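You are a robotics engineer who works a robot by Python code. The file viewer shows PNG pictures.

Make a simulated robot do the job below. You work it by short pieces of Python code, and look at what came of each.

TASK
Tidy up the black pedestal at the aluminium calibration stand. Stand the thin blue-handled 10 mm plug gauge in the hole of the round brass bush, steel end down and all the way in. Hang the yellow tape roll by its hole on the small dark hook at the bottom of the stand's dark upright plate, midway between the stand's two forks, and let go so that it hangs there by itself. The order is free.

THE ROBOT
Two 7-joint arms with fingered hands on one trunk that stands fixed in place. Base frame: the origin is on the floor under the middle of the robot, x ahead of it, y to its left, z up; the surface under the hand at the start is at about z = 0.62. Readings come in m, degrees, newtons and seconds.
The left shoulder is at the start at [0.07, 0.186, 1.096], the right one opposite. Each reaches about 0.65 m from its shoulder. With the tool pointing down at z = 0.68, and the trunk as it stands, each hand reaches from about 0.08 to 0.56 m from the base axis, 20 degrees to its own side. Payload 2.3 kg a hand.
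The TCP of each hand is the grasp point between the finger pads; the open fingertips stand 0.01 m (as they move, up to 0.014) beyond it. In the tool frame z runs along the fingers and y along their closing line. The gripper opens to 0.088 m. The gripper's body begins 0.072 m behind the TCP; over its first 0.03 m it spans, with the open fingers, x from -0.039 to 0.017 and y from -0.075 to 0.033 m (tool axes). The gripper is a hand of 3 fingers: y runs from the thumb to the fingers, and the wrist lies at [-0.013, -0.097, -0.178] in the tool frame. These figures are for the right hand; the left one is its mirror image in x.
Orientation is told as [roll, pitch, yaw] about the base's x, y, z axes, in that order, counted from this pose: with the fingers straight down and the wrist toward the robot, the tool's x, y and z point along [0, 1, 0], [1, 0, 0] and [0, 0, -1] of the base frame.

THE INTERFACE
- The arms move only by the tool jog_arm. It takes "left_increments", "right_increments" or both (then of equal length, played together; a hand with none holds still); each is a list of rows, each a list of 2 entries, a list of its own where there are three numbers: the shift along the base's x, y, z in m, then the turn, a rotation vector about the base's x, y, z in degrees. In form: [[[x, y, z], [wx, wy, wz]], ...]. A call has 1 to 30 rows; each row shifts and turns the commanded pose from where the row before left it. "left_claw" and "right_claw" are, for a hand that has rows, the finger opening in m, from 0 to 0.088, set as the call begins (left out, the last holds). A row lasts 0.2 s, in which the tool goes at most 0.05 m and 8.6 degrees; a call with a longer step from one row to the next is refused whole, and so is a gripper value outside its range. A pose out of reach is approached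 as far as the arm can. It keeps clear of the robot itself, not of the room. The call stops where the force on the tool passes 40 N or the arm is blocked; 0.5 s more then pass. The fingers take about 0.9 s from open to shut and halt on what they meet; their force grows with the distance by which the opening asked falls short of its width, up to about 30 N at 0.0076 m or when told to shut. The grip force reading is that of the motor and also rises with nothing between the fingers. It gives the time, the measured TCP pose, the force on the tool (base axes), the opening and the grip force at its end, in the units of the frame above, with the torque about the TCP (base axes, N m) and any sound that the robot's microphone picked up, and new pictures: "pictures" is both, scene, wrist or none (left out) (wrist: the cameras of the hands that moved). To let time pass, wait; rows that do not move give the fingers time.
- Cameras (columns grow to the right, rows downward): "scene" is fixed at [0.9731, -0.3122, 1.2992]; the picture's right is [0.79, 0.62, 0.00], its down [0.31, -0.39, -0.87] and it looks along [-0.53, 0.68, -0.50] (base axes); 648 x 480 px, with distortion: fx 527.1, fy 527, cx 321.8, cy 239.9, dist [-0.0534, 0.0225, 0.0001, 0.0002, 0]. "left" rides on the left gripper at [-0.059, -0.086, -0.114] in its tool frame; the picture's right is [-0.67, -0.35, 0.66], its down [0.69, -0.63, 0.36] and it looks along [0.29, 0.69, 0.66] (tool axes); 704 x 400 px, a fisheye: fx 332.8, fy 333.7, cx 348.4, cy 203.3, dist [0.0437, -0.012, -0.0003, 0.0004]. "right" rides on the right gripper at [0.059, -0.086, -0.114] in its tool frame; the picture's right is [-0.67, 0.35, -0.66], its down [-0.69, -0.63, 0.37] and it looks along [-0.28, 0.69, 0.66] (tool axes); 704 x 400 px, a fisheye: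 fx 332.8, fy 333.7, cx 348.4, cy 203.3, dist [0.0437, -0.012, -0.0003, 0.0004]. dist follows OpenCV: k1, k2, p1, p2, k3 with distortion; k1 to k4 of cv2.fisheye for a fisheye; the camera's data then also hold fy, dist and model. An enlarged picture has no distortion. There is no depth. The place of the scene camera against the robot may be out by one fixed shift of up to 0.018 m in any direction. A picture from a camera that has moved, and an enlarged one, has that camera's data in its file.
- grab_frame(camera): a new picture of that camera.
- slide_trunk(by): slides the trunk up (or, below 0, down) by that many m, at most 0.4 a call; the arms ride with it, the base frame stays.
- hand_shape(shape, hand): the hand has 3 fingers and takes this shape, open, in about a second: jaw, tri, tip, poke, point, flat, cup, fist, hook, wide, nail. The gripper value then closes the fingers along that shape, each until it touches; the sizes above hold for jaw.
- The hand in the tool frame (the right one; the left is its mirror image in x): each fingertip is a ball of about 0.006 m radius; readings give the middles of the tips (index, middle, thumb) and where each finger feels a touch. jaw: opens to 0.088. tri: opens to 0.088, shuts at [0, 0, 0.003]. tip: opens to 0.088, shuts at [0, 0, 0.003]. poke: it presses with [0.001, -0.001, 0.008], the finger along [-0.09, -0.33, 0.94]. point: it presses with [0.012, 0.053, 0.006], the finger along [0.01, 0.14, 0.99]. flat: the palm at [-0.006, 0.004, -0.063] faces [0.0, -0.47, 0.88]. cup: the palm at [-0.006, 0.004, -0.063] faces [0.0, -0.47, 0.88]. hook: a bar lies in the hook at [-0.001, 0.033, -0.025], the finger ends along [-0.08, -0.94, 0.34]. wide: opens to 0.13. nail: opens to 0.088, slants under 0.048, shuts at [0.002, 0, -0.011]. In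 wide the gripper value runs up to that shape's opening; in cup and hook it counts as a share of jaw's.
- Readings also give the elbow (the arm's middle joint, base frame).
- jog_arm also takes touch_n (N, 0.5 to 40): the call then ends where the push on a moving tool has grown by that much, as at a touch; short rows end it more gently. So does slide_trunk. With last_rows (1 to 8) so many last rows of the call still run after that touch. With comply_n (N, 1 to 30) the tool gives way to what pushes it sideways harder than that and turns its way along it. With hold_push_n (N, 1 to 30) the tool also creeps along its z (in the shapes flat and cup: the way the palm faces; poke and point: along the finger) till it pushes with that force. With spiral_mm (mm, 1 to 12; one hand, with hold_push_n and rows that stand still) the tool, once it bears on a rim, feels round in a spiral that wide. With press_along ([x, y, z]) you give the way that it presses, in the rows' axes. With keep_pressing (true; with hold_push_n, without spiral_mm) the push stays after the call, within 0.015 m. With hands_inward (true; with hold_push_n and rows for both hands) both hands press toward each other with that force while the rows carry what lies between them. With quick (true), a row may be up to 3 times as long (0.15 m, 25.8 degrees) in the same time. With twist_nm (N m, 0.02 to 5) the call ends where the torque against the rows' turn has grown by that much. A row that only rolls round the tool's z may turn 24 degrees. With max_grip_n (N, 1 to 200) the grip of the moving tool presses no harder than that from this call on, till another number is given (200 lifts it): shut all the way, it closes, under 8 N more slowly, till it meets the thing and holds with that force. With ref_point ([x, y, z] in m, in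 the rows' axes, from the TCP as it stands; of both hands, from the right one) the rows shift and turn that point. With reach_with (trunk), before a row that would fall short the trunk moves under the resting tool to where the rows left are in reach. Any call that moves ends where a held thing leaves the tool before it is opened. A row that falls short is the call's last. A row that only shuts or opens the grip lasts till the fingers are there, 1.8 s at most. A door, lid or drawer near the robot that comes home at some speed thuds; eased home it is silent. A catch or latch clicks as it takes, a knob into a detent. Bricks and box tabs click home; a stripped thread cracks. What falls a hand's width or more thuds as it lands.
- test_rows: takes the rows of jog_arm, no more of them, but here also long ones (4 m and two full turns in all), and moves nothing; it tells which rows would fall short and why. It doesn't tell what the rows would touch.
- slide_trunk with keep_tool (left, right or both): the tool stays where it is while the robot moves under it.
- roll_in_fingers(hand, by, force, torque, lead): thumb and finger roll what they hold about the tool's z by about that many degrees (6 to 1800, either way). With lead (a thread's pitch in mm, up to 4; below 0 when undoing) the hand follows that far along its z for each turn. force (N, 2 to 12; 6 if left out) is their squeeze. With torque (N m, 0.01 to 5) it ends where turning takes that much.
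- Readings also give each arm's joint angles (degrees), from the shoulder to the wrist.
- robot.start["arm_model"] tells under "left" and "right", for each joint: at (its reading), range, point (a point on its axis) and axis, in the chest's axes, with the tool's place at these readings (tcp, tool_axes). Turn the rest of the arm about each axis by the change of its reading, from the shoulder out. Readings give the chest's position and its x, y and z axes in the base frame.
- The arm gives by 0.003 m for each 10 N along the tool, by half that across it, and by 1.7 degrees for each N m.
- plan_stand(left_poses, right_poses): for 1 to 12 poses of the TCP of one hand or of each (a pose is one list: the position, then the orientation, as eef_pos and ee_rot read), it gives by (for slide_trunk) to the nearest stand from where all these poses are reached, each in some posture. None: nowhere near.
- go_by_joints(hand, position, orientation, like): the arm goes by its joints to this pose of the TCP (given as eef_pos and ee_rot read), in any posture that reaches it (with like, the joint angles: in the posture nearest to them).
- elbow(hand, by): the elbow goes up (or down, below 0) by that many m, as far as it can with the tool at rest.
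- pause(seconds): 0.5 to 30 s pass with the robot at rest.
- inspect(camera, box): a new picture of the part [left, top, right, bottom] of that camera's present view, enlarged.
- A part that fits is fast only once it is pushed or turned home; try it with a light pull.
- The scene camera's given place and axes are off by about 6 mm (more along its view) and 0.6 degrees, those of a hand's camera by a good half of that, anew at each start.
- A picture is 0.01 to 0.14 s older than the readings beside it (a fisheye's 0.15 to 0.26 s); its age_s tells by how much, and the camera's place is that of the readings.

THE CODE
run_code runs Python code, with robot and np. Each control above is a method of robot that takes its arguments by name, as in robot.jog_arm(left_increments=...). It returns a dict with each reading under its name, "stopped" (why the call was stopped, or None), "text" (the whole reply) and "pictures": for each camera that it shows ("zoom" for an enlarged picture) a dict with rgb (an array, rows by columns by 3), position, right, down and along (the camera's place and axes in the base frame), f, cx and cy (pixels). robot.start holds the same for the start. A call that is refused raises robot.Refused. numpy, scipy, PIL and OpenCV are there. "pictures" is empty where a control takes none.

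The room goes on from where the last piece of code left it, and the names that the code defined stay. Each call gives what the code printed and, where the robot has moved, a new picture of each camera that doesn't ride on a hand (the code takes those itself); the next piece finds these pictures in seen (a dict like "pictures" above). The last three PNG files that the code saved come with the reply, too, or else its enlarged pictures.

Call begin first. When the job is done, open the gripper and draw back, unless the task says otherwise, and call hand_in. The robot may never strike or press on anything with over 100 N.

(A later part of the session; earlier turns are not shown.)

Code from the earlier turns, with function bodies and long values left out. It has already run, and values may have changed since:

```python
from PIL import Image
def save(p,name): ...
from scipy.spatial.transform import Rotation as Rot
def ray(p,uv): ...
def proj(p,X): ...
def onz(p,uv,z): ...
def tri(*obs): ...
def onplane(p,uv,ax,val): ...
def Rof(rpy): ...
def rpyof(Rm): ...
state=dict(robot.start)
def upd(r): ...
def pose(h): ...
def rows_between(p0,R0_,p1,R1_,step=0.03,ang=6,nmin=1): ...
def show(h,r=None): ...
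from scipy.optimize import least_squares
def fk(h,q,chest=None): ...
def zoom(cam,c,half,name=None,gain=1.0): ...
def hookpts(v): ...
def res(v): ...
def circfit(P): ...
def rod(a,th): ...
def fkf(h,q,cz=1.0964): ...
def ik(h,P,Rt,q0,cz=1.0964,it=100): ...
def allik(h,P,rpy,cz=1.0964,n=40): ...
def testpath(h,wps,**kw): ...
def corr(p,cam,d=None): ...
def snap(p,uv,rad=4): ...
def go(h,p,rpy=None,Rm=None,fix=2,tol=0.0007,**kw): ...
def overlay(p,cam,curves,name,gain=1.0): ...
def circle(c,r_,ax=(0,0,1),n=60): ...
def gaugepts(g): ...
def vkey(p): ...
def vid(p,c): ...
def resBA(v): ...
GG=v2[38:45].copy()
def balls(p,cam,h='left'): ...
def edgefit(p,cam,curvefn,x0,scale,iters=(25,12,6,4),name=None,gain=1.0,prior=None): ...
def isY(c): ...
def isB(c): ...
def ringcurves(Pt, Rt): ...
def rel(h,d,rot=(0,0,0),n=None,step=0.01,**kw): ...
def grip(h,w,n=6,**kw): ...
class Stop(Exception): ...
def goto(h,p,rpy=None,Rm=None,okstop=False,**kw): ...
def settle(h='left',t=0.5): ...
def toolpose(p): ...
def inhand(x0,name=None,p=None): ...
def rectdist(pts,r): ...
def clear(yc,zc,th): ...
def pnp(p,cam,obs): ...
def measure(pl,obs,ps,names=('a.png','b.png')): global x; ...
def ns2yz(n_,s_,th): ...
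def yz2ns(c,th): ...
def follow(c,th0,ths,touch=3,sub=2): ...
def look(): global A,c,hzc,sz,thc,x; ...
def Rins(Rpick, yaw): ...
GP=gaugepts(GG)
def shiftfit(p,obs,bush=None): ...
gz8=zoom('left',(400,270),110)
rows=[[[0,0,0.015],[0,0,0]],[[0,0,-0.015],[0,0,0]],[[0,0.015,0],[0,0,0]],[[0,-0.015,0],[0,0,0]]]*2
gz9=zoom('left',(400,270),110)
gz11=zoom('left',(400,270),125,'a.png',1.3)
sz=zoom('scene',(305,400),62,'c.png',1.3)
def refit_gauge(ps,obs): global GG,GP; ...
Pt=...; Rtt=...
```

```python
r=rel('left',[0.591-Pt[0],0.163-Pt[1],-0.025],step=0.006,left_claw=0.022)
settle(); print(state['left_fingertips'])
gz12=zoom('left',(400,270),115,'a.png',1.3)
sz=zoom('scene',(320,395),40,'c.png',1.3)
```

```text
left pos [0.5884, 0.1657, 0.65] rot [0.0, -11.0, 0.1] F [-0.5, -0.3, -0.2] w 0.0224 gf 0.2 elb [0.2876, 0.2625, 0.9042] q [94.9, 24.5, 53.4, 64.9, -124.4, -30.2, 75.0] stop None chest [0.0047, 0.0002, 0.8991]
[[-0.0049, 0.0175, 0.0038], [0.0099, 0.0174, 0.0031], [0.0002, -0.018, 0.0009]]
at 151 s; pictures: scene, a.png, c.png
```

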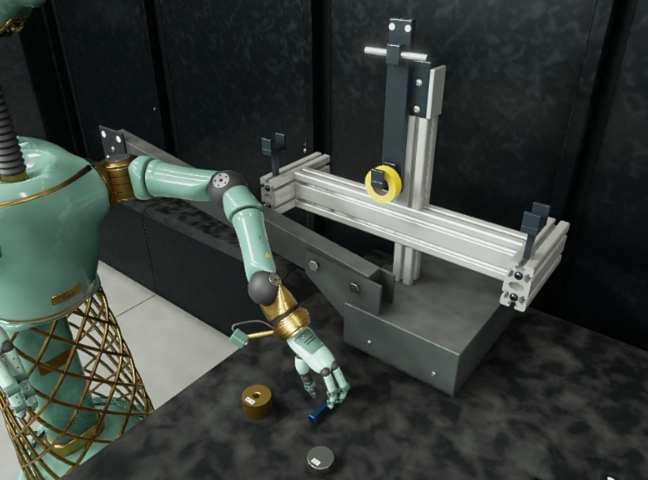

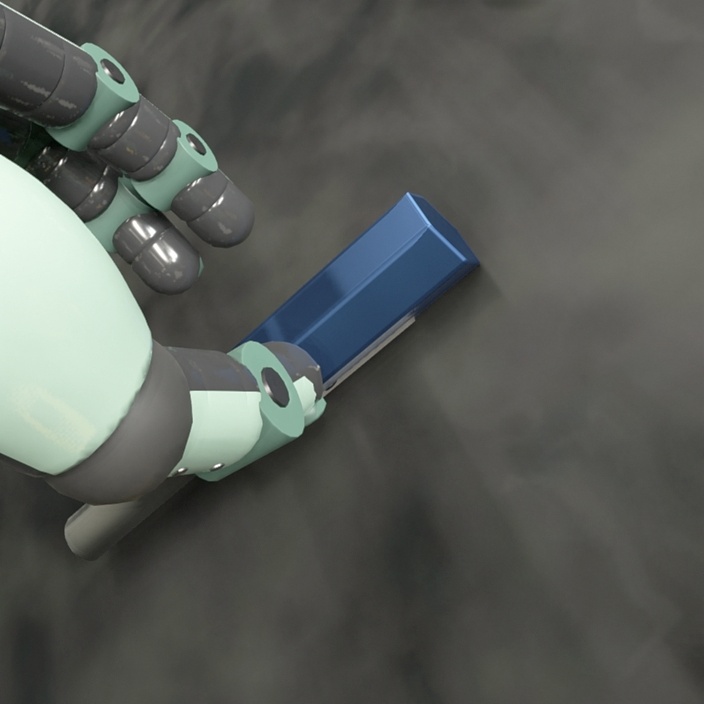

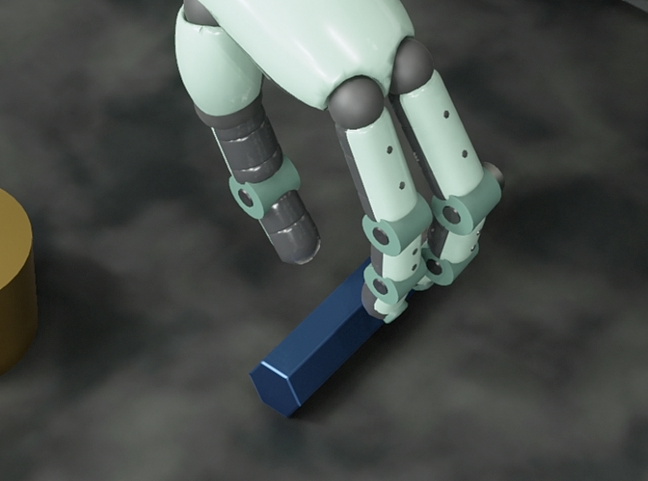

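```python
Pt,Rtt=shiftfit(gz12,dict(eft=(409,191),ent=(430,224),ens=(470,264),enb=(481,264),tip=(78,540)))
print(Pt,rpyof(Rtt),state['left_eef_pos'])
r=rel('left',[0.591-Pt[0],0.163-Pt[1],-0.002],n=2)
r=rel('left',[0,0,-0.012],step=0.002,touch_n=2)
if not r['stopped']:
    r=rel('left',[0,0,-0.010],step=0.001,touch_n=2)
print(state.get('left_touch'))
settle(); print(state['left_mean force'],state['left_fingertips'],state.get('left_touch'))
gz13=zoom('left',(400,270),115,'a.png',1.3)
sz=zoom('scene',(320,400),40,'c.png',1.3)
```

```text
shift [ 0.0022 -0.0003  0.0019 -0.0006 -0.0007  0.0019] [-0.1  1.4  0.9  0.7 -0.6 -1.7 -0.1 -0.9 -0.1  1.5  0.7 -0.1  0.6 -0.2
 -0.2  0.6]
[0.5923 0.1644 0.6517] [ -0.1011 -11.1294   0.3141] [0.5884, 0.1656, 0.6503]
left pos [0.5884, 0.163, 0.6492] rot [0.1, -11.0, 0.1] F [-0.1, 0.3, -0.4] w 0.0224 gf 0.1 elb [0.2872, 0.2635, 0.9016] q [94.6, 24.3, 53.5, 65.1, -125.6, -30.5, 76.2] stop None chest [0.0046, 0.0001, 0.8991]
left pos [0.5909, 0.1628, 0.6373] rot [0.1, -11.0, 0.1] F [0.2, -0.7, 0.3] w 0.0224 gf 0.2 elb [0.2904, 0.2587, 0.8952] q [92.3, 23.3, 53.4, 62.6, -126.7, -29.1, 77.0] stop None chest [0.0046, 0.0001, 0.8991]
left pos [0.5877, 0.1612, 0.6327] rot [0.1, -10.9, 0.1] F [-0.5, -0.1, 2.9] w 0.0204 gf 0.0 elb [0.2857, 0.2584, 0.8922] q [91.8, 23.0, 53.3, 62.2, -127.2, -28.9, 77.4] stop stopped in row 7 (left hand): the force on the tool changed by as much as was asked; the commanded pose now lies on the row's line, as far along as the tool got chest [0.0052, -0.0012, 0.8978]
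[None, None, [-0.003, -0.0199, 0.0096]]
[-0.3, 0.6, 2.26] [[-0.0049, 0.0175, 0.0038], [0.0099, 0.0174, 0.0031], [0.0007, -0.0177, 0.0021]] [None, None, [-0.0029, -0.0199, 0.0103]]
at 155 s; pictures: scene, a.png, c.png
```

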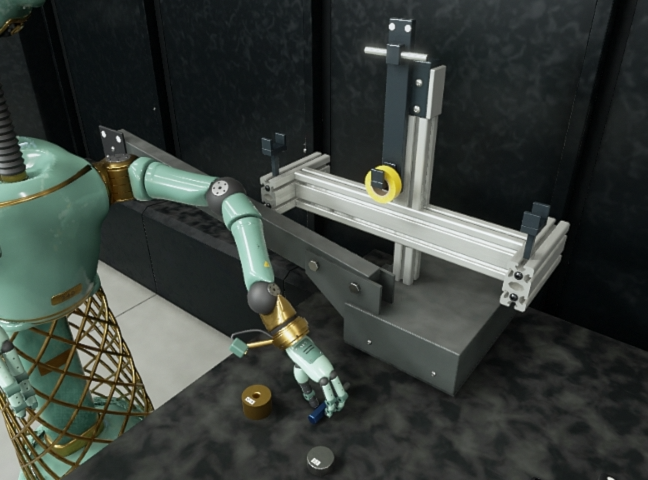

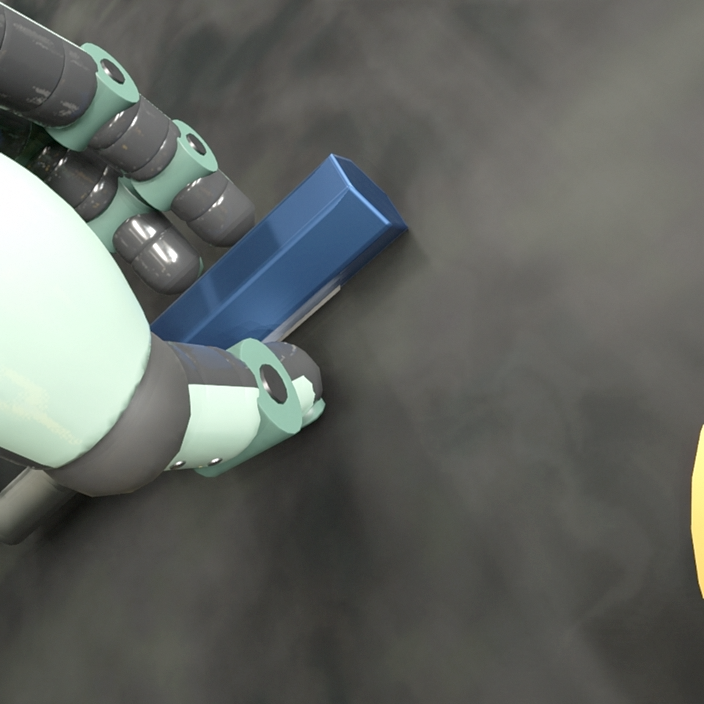

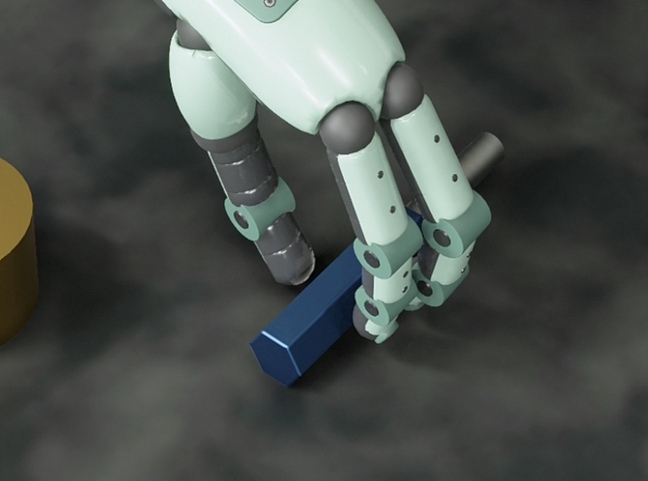

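```python
r=grip('left',0.0,n=6,max_grip_n=6)
print(state['left_mean force'])
g1=zoom('left',(400,270),115)
s1=zoom('scene',(320,400),40)
settle(t=2); show('left'); print(state['left_mean force'],state['left_fingertips'],state.get('left_touch'))
g2=zoom('left',(400,270),115)
s2=zoom('scene',(320,400),40)
Image.fromarray(np.hstack([g1['rgb'],g2['rgb']])).save('a.png')
Image.fromarray(np.hstack([s1['rgb'],s2['rgb']])).save('b.png')
```

```text
left pos [0.5885, 0.1624, 0.633] rot [0.1, -11.0, 0.1] F [-1.0, -0.4, 0.3] w 0.0145 gf 6.0 elb [0.2889, 0.2575, 0.8896] q [91.7, 23.0, 53.4, 62.3, -127.6, -29.0, 77.8] stop None chest [0.0048, -0.0005, 0.8989]
[[-0.0058, 0.0109, 0.0026], [0.0093, 0.0124, 0.003], [-0.0002, -0.0136, 0.0023]] ['left_touch: [[-0.004, 0.0073, 0.0056], [0.0103, 0.0068, 0.004], [0.0001, -0.009, 0.0036]]']
[-0.03, 0.12, 1.42]
left pos [0.5885, 0.1624, 0.633] rot [0.1, -11.0, 0.1] F [0.0, 0.5, 0.6] w 0.0145 gf 5.9 elb [0.2889, 0.2575, 0.8896] q [91.7, 23.0, 53.4, 62.3, -127.6, -29.0, 77.8] stop None chest [0.0048, -0.0004, 0.8989]
[-0.46, 0.13, 0.61] [[-0.0058, 0.0109, 0.0026], [0.0093, 0.0124, 0.003], [-0.0002, -0.0136, 0.0023]] [[-0.0052, 0.0068, 0.0047], [0.0095, 0.0074, 0.0044], [0.0001, -0.0095, 0.004]]
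at 159 s; pictures: scene, a.png, b.png
```

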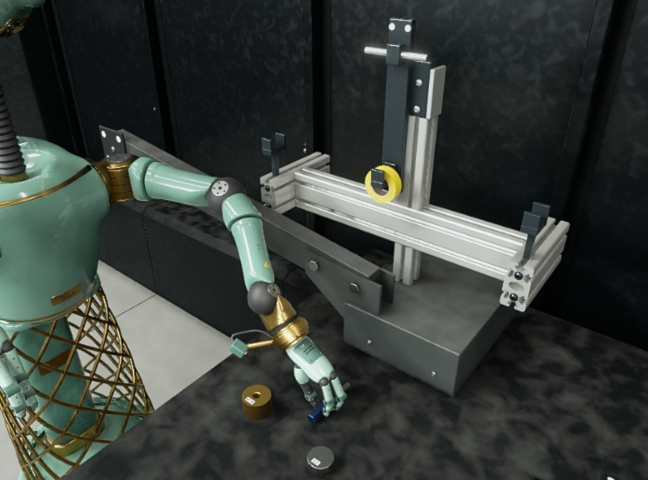

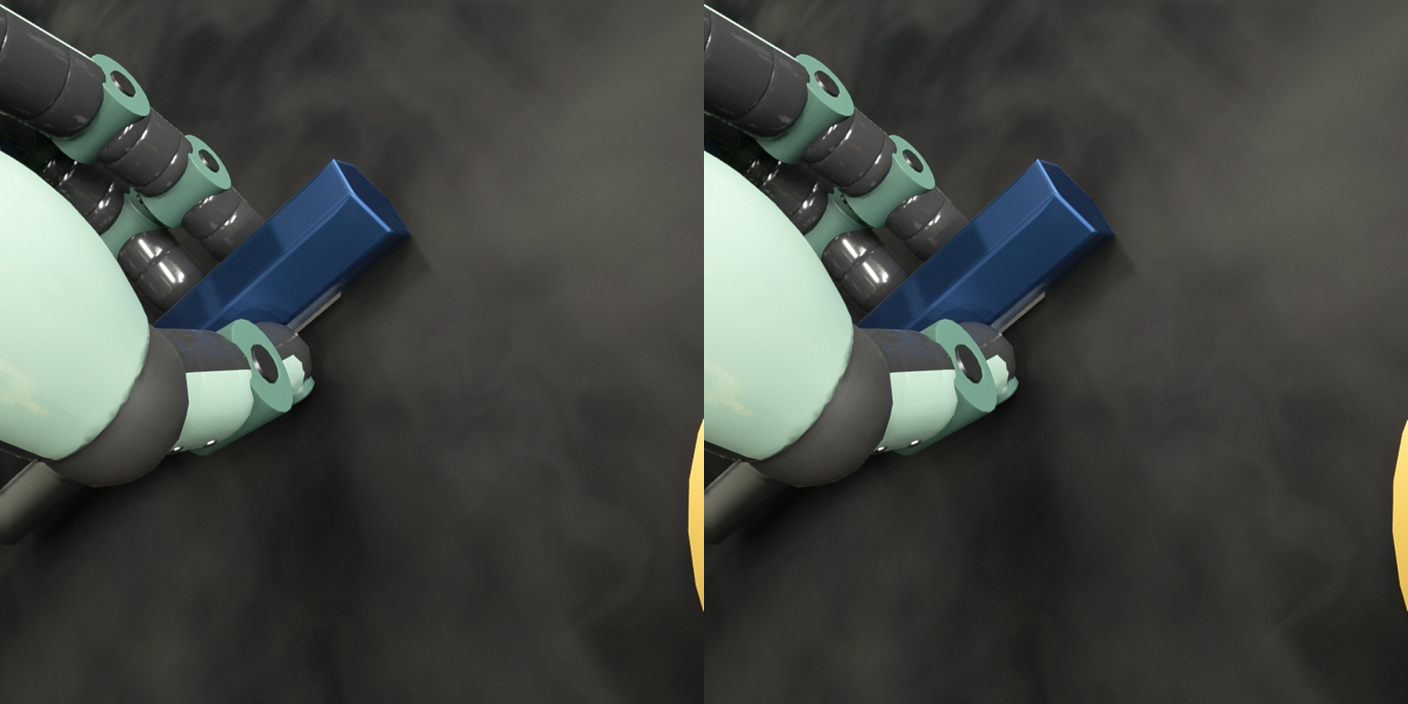

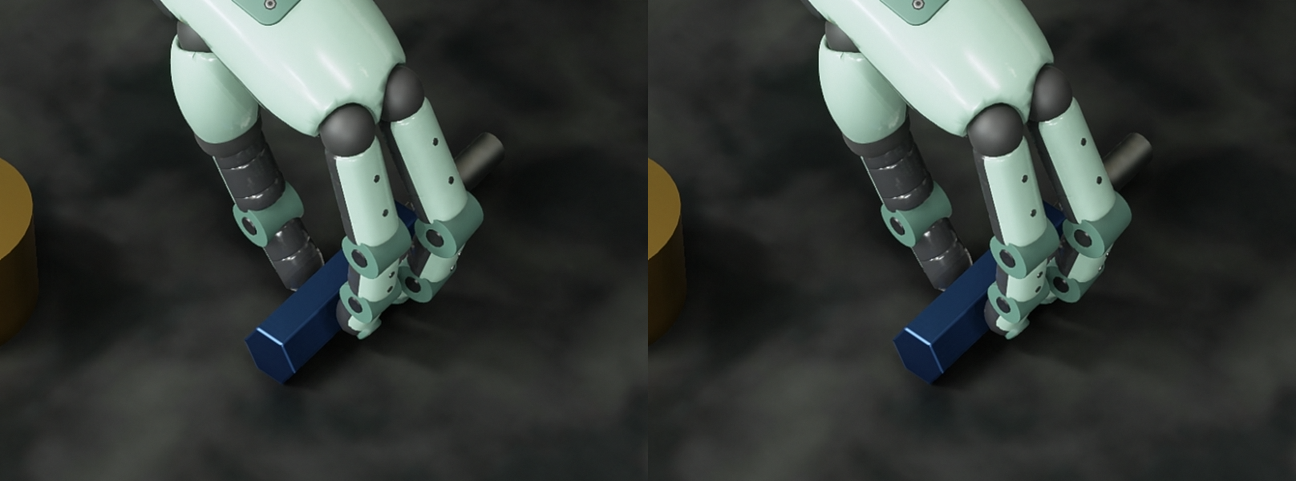

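```python
def tips(): print('w',state['left_gripper_width'],'gf',state['left_finger_force'],state['left_fingertips'],state.get('left_touch'),state.get('left_mean force'))
def upd(r):
    if 'left_eef_pos' in r:
        for k in ('left_touch','right_touch','left_mean force'): state.pop(k,None)
    for k,v_ in r.items():
        if k!='pictures': state[k]=v_
    return r
r=rel('left',[0,0,0.010],step=0.002); tips()
g1=zoom('left',(370,270),115)
settle(t=3); tips()
g2=zoom('left',(370,270),115)
s2=zoom('scene',(320,400),40,'b.png',1.3)
Image.fromarray(np.hstack([g1['rgb'],g2['rgb']])).save('a.png')
```

```text
left pos [0.5893, 0.1632, 0.6442] rot [0.1, -11.0, 0.1] F [-0.1, 0.0, 0.4] w 0.0057 gf 5.4 elb [0.2846, 0.258, 0.896] q [93.7, 23.8, 53.1, 63.9, -126.0, -29.6, 76.6] stop stopped in row 5 (left hand): the held thing left the tool; the commanded pose is now the measured one chest [0.0048, -0.0005, 0.8989]
w 0.0057 gf 5.4 [[-0.0051, 0.0034, 0.0018], [0.0094, 0.0064, 0.002], [-0.0006, -0.0045, 0.0017]] [None, [0.0105, 0.0046, 0.0088], None] None
w 0.0054 gf 5.9 [[-0.0045, 0.004, 0.0024], [0.0094, 0.0064, 0.002], [0.0001, -0.0044, 0.0013]] [None, [0.0133, 0.0048, 0.0092], None] [0.54, 0.0, 0.89]
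at 164 s; pictures: scene, b.png, a.png
```

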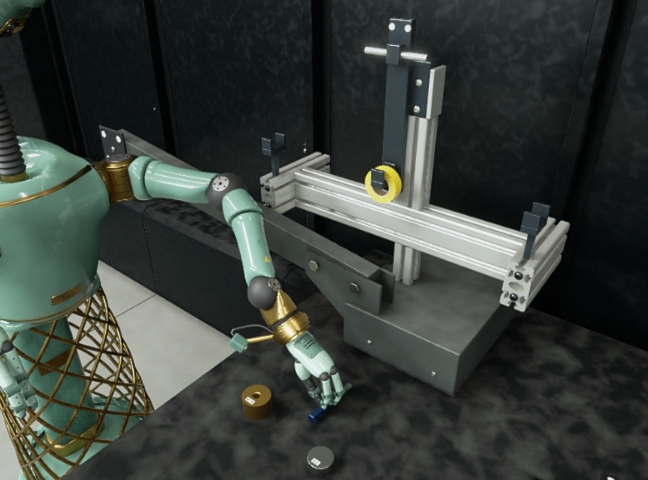

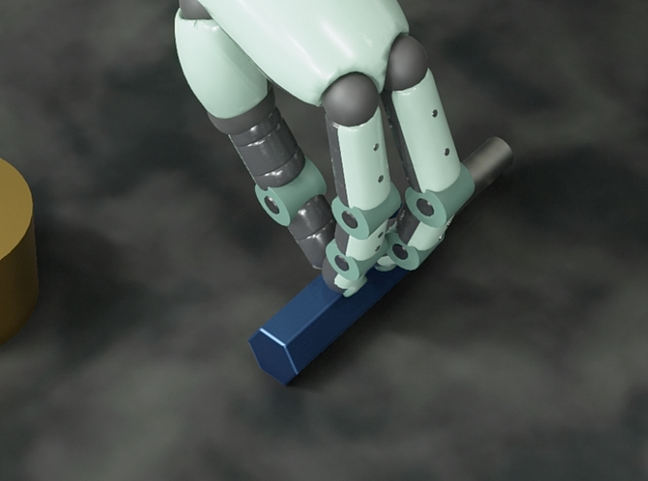

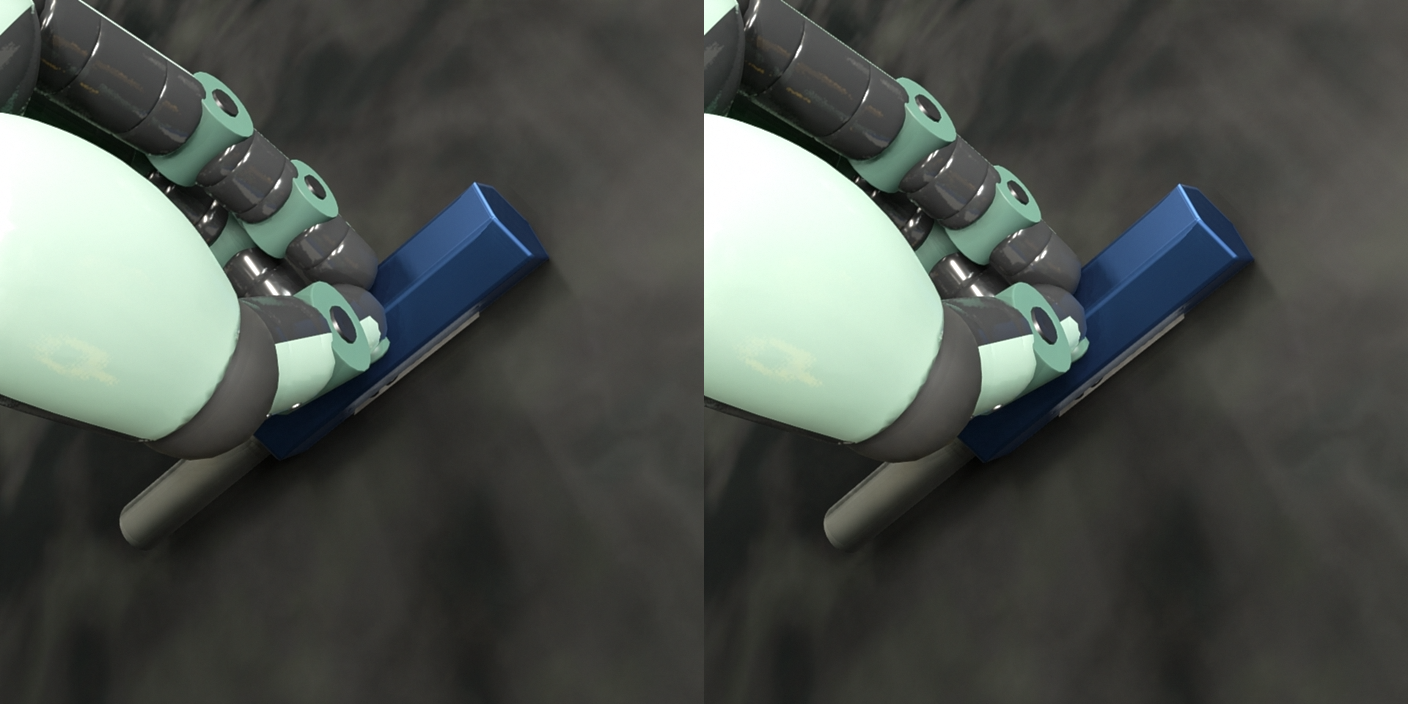

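```python
r=rel('left',[0,0,0.012],step=0.004)
r=goto('left',[0.588,0.199,0.668],[8,-1,-1],step=0.01,ang=3,left_claw=0.022)
r=upd(robot.slide_trunk(by=-0.02,keep_tool='left')); show('left')
settle(); tips()
gz11=zoom('left',(440,240),140,'a.png',1.3)
sz=zoom('scene',(325,400),42,'c.png',1.3)
```

```text
left pos [0.5868, 0.1629, 0.647] rot [0.1, -11.0, 0.0] F [-0.3, -0.8, 0.2] w 0.0 gf 4.3 elb [0.2848, 0.2637, 0.9012] q [94.5, 24.1, 52.9, 64.8, -125.5, -29.9, 76.5] stop stopped in row 3 (left hand): the held thing left the tool; the commanded pose is now the measured one chest [0.0051, -0.0004, 0.8989]
left pos [0.5887, 0.1991, 0.668] rot [7.9, -0.9, -0.9] F [-0.4, -0.4, -0.3] w 0.0191 gf 0.0 elb [0.2916, 0.2494, 0.9123] q [96.7, 20.3, 53.9, 50.2, -93.7, -39.3, 38.6] stop None chest [0.0052, -0.0004, 0.8989]
left pos [0.5898, 0.2005, 0.6695] rot [8.0, -1.0, -0.9] F [0.0, 0.3, 0.5] w 0.0191 gf 0.1 elb [0.2869, 0.2493, 0.9021] q [99.7, 21.2, 54.6, 51.9, -92.7, -41.6, 37.4] stop None chest [0.0046, -0.0003, 0.8792]
w 0.0191 gf 0.1 [[-0.0061, 0.0169, 0.0043], [0.009, 0.0168, 0.0035], [0.0007, -0.0177, 0.0026]] None [0.28, 0.15, 0.11]
at 167 s; pictures: scene, a.png, c.png
```

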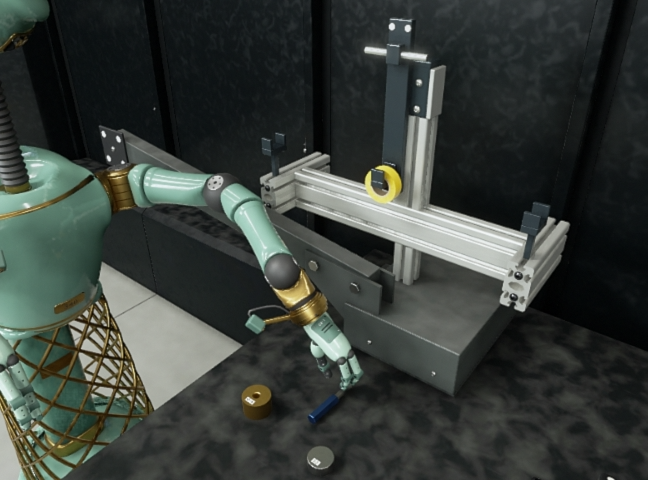

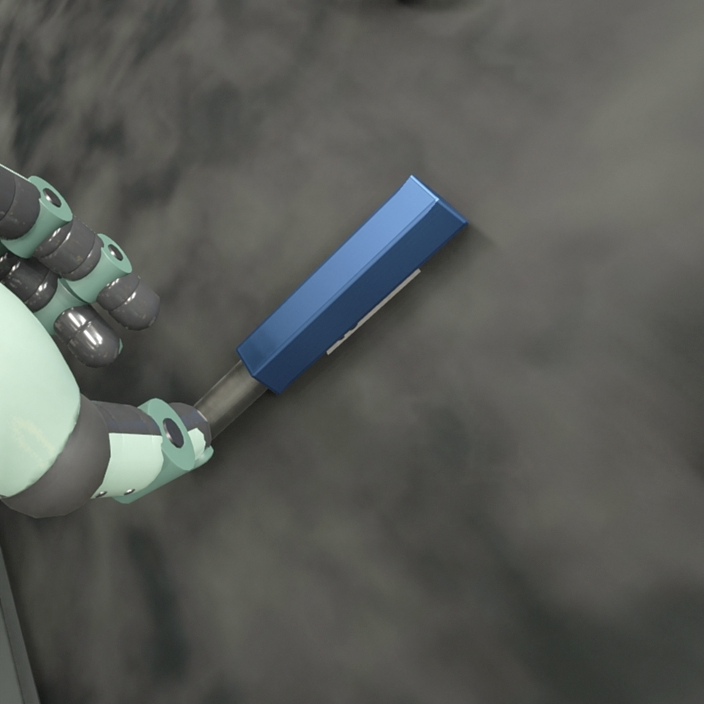

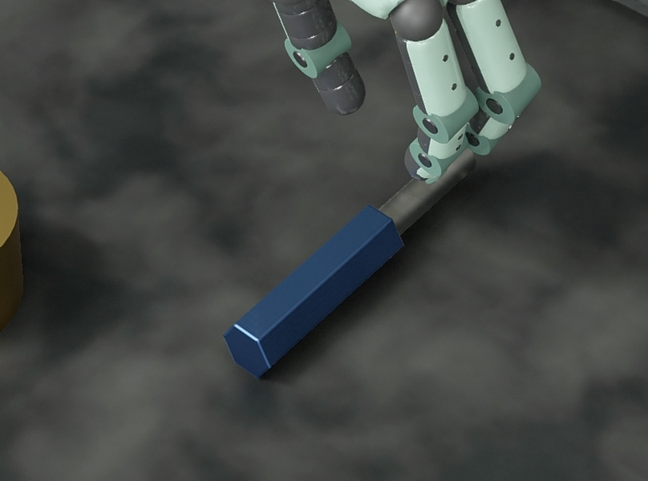

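```python
refit_gauge(sz,dict(ens=(224,336),ent=(235,324),eft=(258,340),efs=(271,367),efb=(260,379),enb=(237,363),snt=(371,205),sft=(393,220),sfs=(404,243)))
Pt,Rtt=shiftfit(gz11,dict(eft=(412,175),ent=(438,197),ens=(467,222),sft=(236,350),snt=(252,376),sns=(276,394)))
print(Pt,rpyof(Rtt),state['left_eef_pos'])
gd=np.array([-np.sin(GG[3]),np.cos(GG[3]),0]); gyaw=np.degrees(GG[3])
Rg=Rof((8,-1,gyaw))
tg=np.array(GG[:3])+gd*(GG[5]+0.0065)-Rg@np.array([-0.005,-0.0004,0.003]); print(tg,gyaw)
dR=Rot.from_matrix(Rg@pose('left')[1].T).as_rotvec(degrees=True)
r=rel('left',np.r_[(tg-Pt)[:2],0.648-Pt[2]],rot=dR,step=0.005)
settle()
gz12=zoom('left',(430,240),130,'a.png',1.3)
sz=zoom('scene',(330,395),40,'c.png',1.3)
```

```text
[ 0.5907  0.1309  0.6313 -0.0503  0.0086  0.0592  0.0988] [ 0.9 -0.5  1.   0.9  0.9  0.9 -0.4  0.4 -0.7 -1.3 -0.5 -1.3 -0.8 -0.2
 -0.2 -0.6 -0.2  1.9]
shift [ 0.0012 -0.0017  0.0033 -0.0005 -0.0005  0.0005] [-0.2 -0.2 -0.   0.5  0.1 -0.6 -0.6 -0.1 -0.6  0.1  1.2  0.3  0.4 -0.6
  1.1 -0.2 -0.2  0.2]
[0.591  0.1987 0.6699] [ 8.0748 -1.0411 -0.85  ] [0.5899, 0.2003, 0.6691]
[0.5946 0.201  0.635 ] -2.8844503934916945
left pos [0.5942, 0.2032, 0.6453] rot [7.8, -0.8, -2.7] F [0.2, -0.1, -0.3] w 0.0191 gf 0.1 elb [0.2925, 0.245, 0.8835] q [94.8, 19.8, 55.4, 46.0, -90.3, -38.2, 31.8] stop None chest [0.0048, -0.0002, 0.8793]
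at 169 s; pictures: scene, a.png, c.png
```

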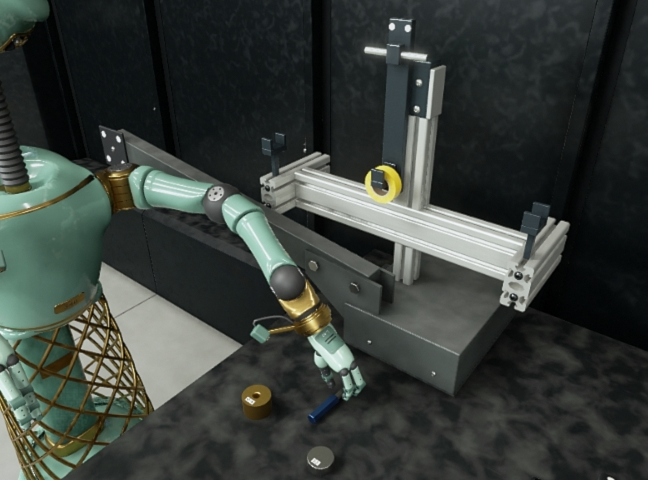

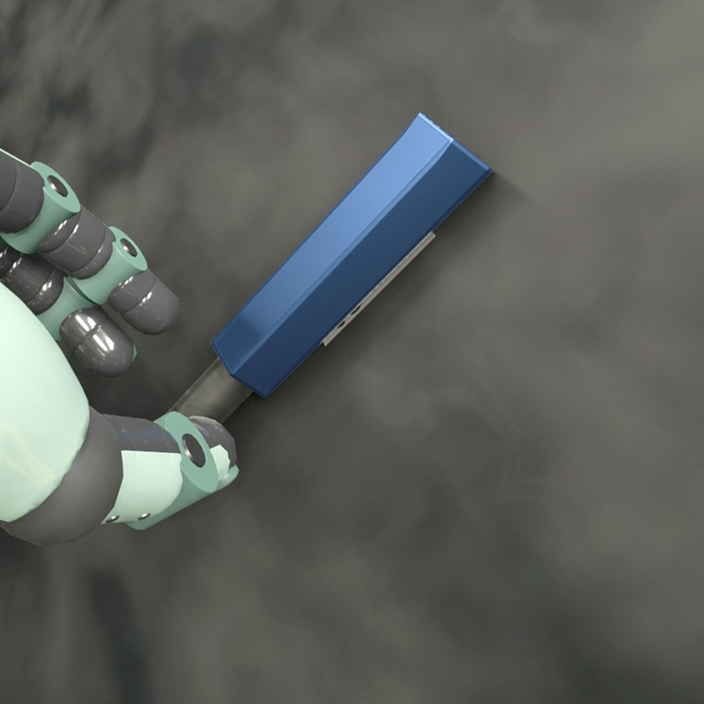

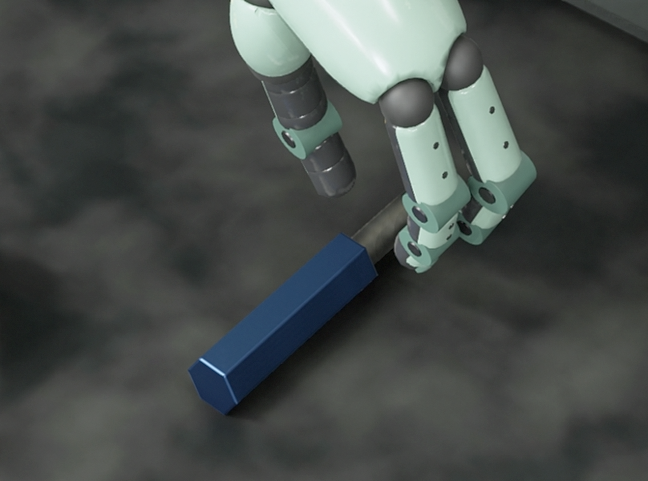

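```python
Pt,Rtt=shiftfit(gz12,dict(eft=(421,112),ent=(453,139),ens=(494,171),sft=(211,343),snt=(231,375),sns=(264,399)))
print(Pt,rpyof(Rtt),tg)
r=rel('left',np.r_[(tg-Pt)[:2],-0.008],step=0.002,touch_n=2)
if not r['stopped']: r=rel('left',[0,0,-0.010],step=0.001,touch_n=1.5)
settle(); tips()
gz13=zoom('left',(430,240),130,'a.png',1.3)
sz=zoom('scene',(330,395),40,'c.png',1.3)
```

```text
shift [ 0.0022 -0.0005  0.0024 -0.001  -0.0005  0.0019] [ 0.3  0.8  0.7 -0.1 -1.3 -1.6  0.3  0.8 -0.5  0.5  0.5 -0.2  0.7 -0.2
  0.8 -0.3 -0.2  0.6]
[0.5958 0.2011 0.6473] [ 7.8388 -1.0518 -2.6611] [0.5946 0.201  0.635 ]
left pos [0.5924, 0.2017, 0.6388] rot [7.9, -0.9, -2.8] F [-0.5, -0.6, 0.4] w 0.0191 gf 0.1 elb [0.2891, 0.2455, 0.8812] q [94.2, 19.9, 54.7, 46.5, -91.0, -37.1, 33.0] stop None chest [0.0047, -0.0003, 0.8793]
left pos [0.5918, 0.2011, 0.6303] rot [7.9, -0.9, -2.8] F [0.1, -0.1, 1.5] w 0.0198 gf 0.0 elb [0.2917, 0.2427, 0.8769] q [93.1, 19.2, 54.3, 45.5, -91.2, -36.2, 33.5] stop stopped in row 8 (left hand): the force on the tool changed by as much as was asked; the commanded pose now lies on the row's line, as far along as the tool got chest [0.0044, -0.0004, 0.8793]
w 0.0212 gf 0.0 [[-0.0046, 0.0172, 0.0039], [0.009, 0.0168, 0.0035], [0.0007, -0.0177, 0.0026]] [None, None, [-0.0027, -0.0199, 0.0103]] [-0.08, -0.3, 0.78]
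at 173 s; pictures: scene, a.png, c.png
```

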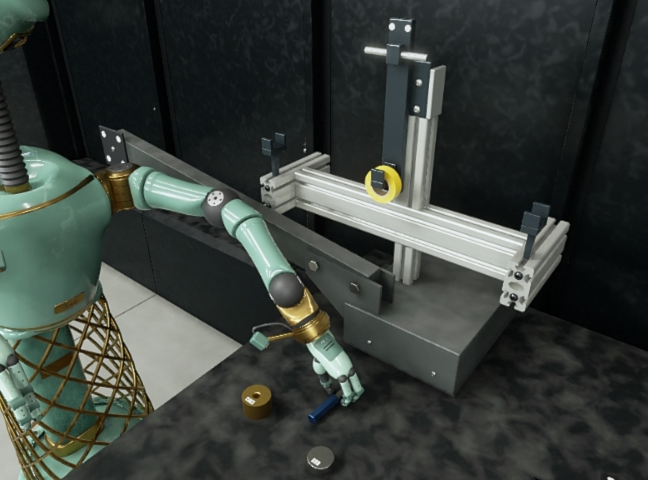

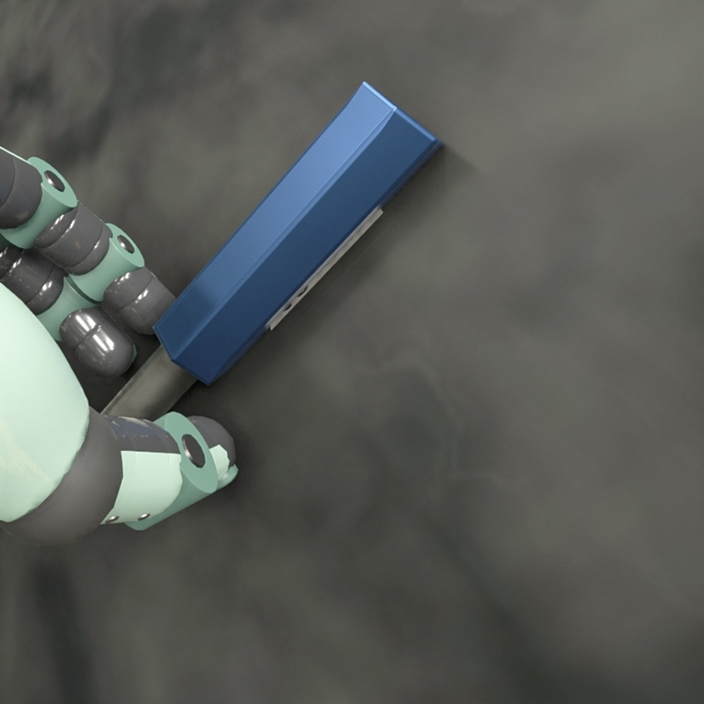

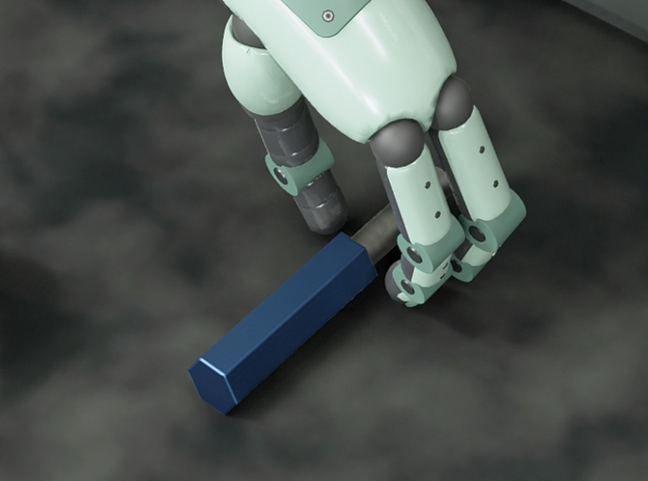

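```python
r=grip('left',0.0,n=6,max_grip_n=7)
g1=zoom('left',(430,240),130)
settle(t=1); tips()
g2=zoom('left',(430,240),130)
sz=zoom('scene',(330,395),40,'c.png',1.3)
Image.fromarray(np.hstack([g1['rgb'],g2['rgb']])).save('a.png')
```

```text
left pos [0.5917, 0.201, 0.6302] rot [7.9, -0.9, -2.8] F [0.8, 0.2, 0.7] w 0.0056 gf 4.8 elb [0.2917, 0.2427, 0.8769] q [93.1, 19.2, 54.3, 45.5, -91.2, -36.2, 33.4] stop None chest [0.0045, -0.0005, 0.8793]
[[-0.0052, 0.0073, 0.0029], [0.0101, 0.0078, 0.0036], [0.0002, -0.0097, 0.0021]] ['left_touch: [[-0.0069, 0.006, 0.0046], [0.0101, 0.0042, 0.0026], [0.0002, -0.006, 0.0034]]']
w 0.0054 gf 4.5 [[-0.0053, 0.0088, 0.0038], [0.0101, 0.0078, 0.0036], [0.0002, -0.0097, 0.0021]] [[-0.0066, 0.0058, 0.0054], [0.0086, 0.0039, 0.0039], [-0.0001, -0.0054, 0.0029]] [-0.11, -0.57, 1.22]
at 176 s; pictures: scene, c.png, a.png
```

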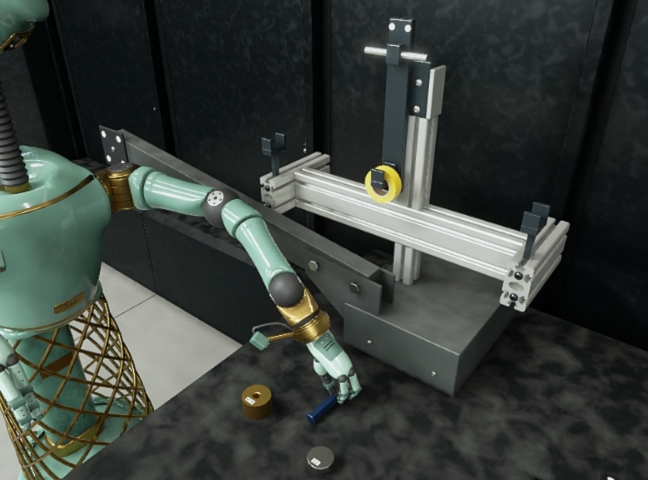

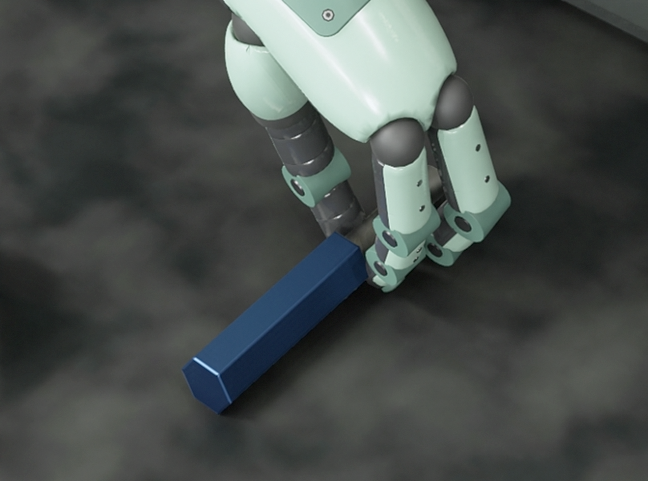

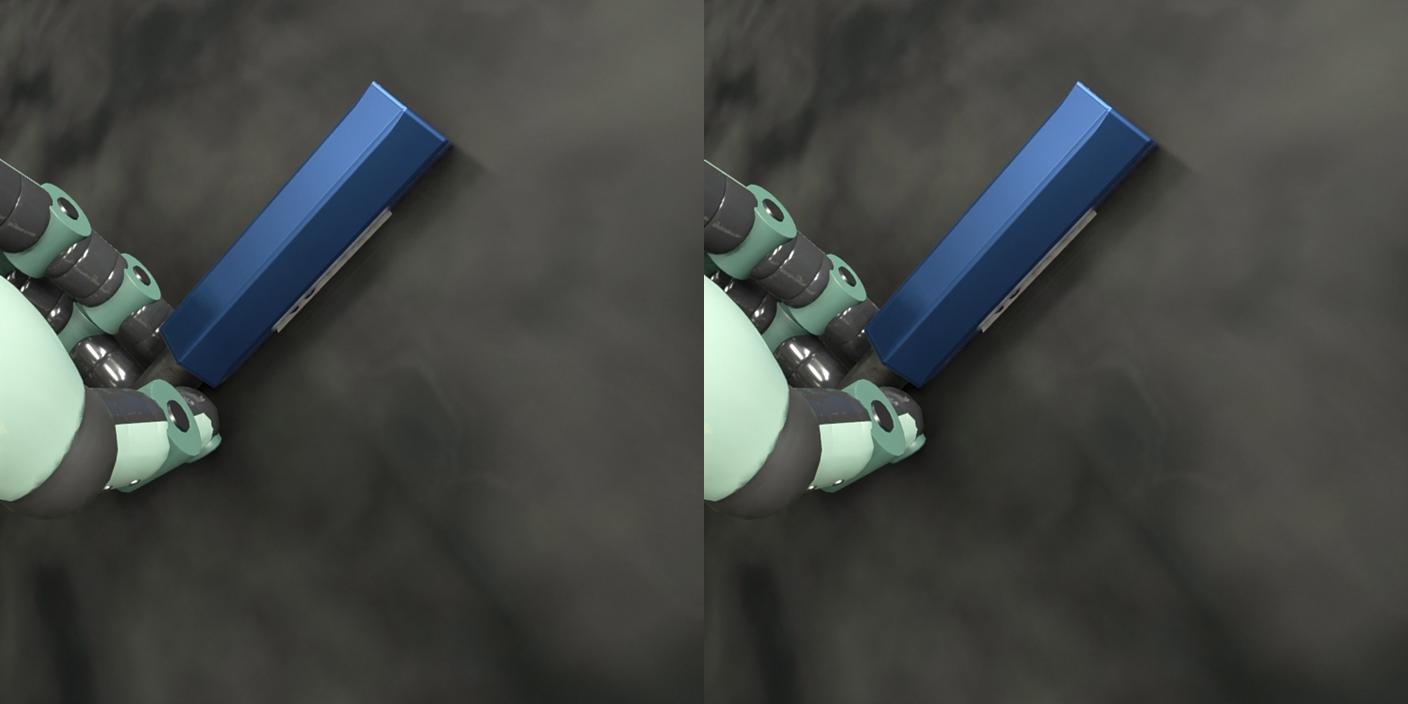

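```python
r=rel('left',[0,0,0.008],step=0.002); tips()
g1=zoom('left',(430,240),130)
settle(t=1.5); tips()
g2=zoom('left',(430,240),130)
sz=zoom('scene',(330,395),40,'c.png',1.3)
Image.fromarray(np.hstack([g1['rgb'],g2['rgb']])).save('a.png')
```

```text
left pos [0.5922, 0.2022, 0.6406] rot [7.9, -0.9, -2.7] F [0.3, -0.3, -1.2] w 0.0053 gf 5.6 elb [0.2897, 0.2446, 0.8833] q [94.7, 19.9, 54.1, 47.0, -90.8, -37.1, 33.4] stop None chest [0.0049, -0.0002, 0.8793]
w 0.0053 gf 5.6 [[-0.0053, 0.0088, 0.0038], [0.0101, 0.0078, 0.0036], [0.0002, -0.0097, 0.0021]] [[-0.0059, 0.0046, 0.0047], [0.0102, 0.0042, 0.0025], [-0.0008, -0.0054, 0.0033]] None
w 0.0053 gf 4.9 [[-0.0053, 0.0088, 0.0038], [0.0101, 0.0078, 0.0036], [0.0002, -0.0097, 0.0021]] [[-0.0064, 0.005, 0.0046], [0.0092, 0.0039, 0.0036], [0.0007, -0.0067, 0.0032]] [0.05, -0.03, -0.5]
at 179 s; pictures: scene, c.png, a.png
```

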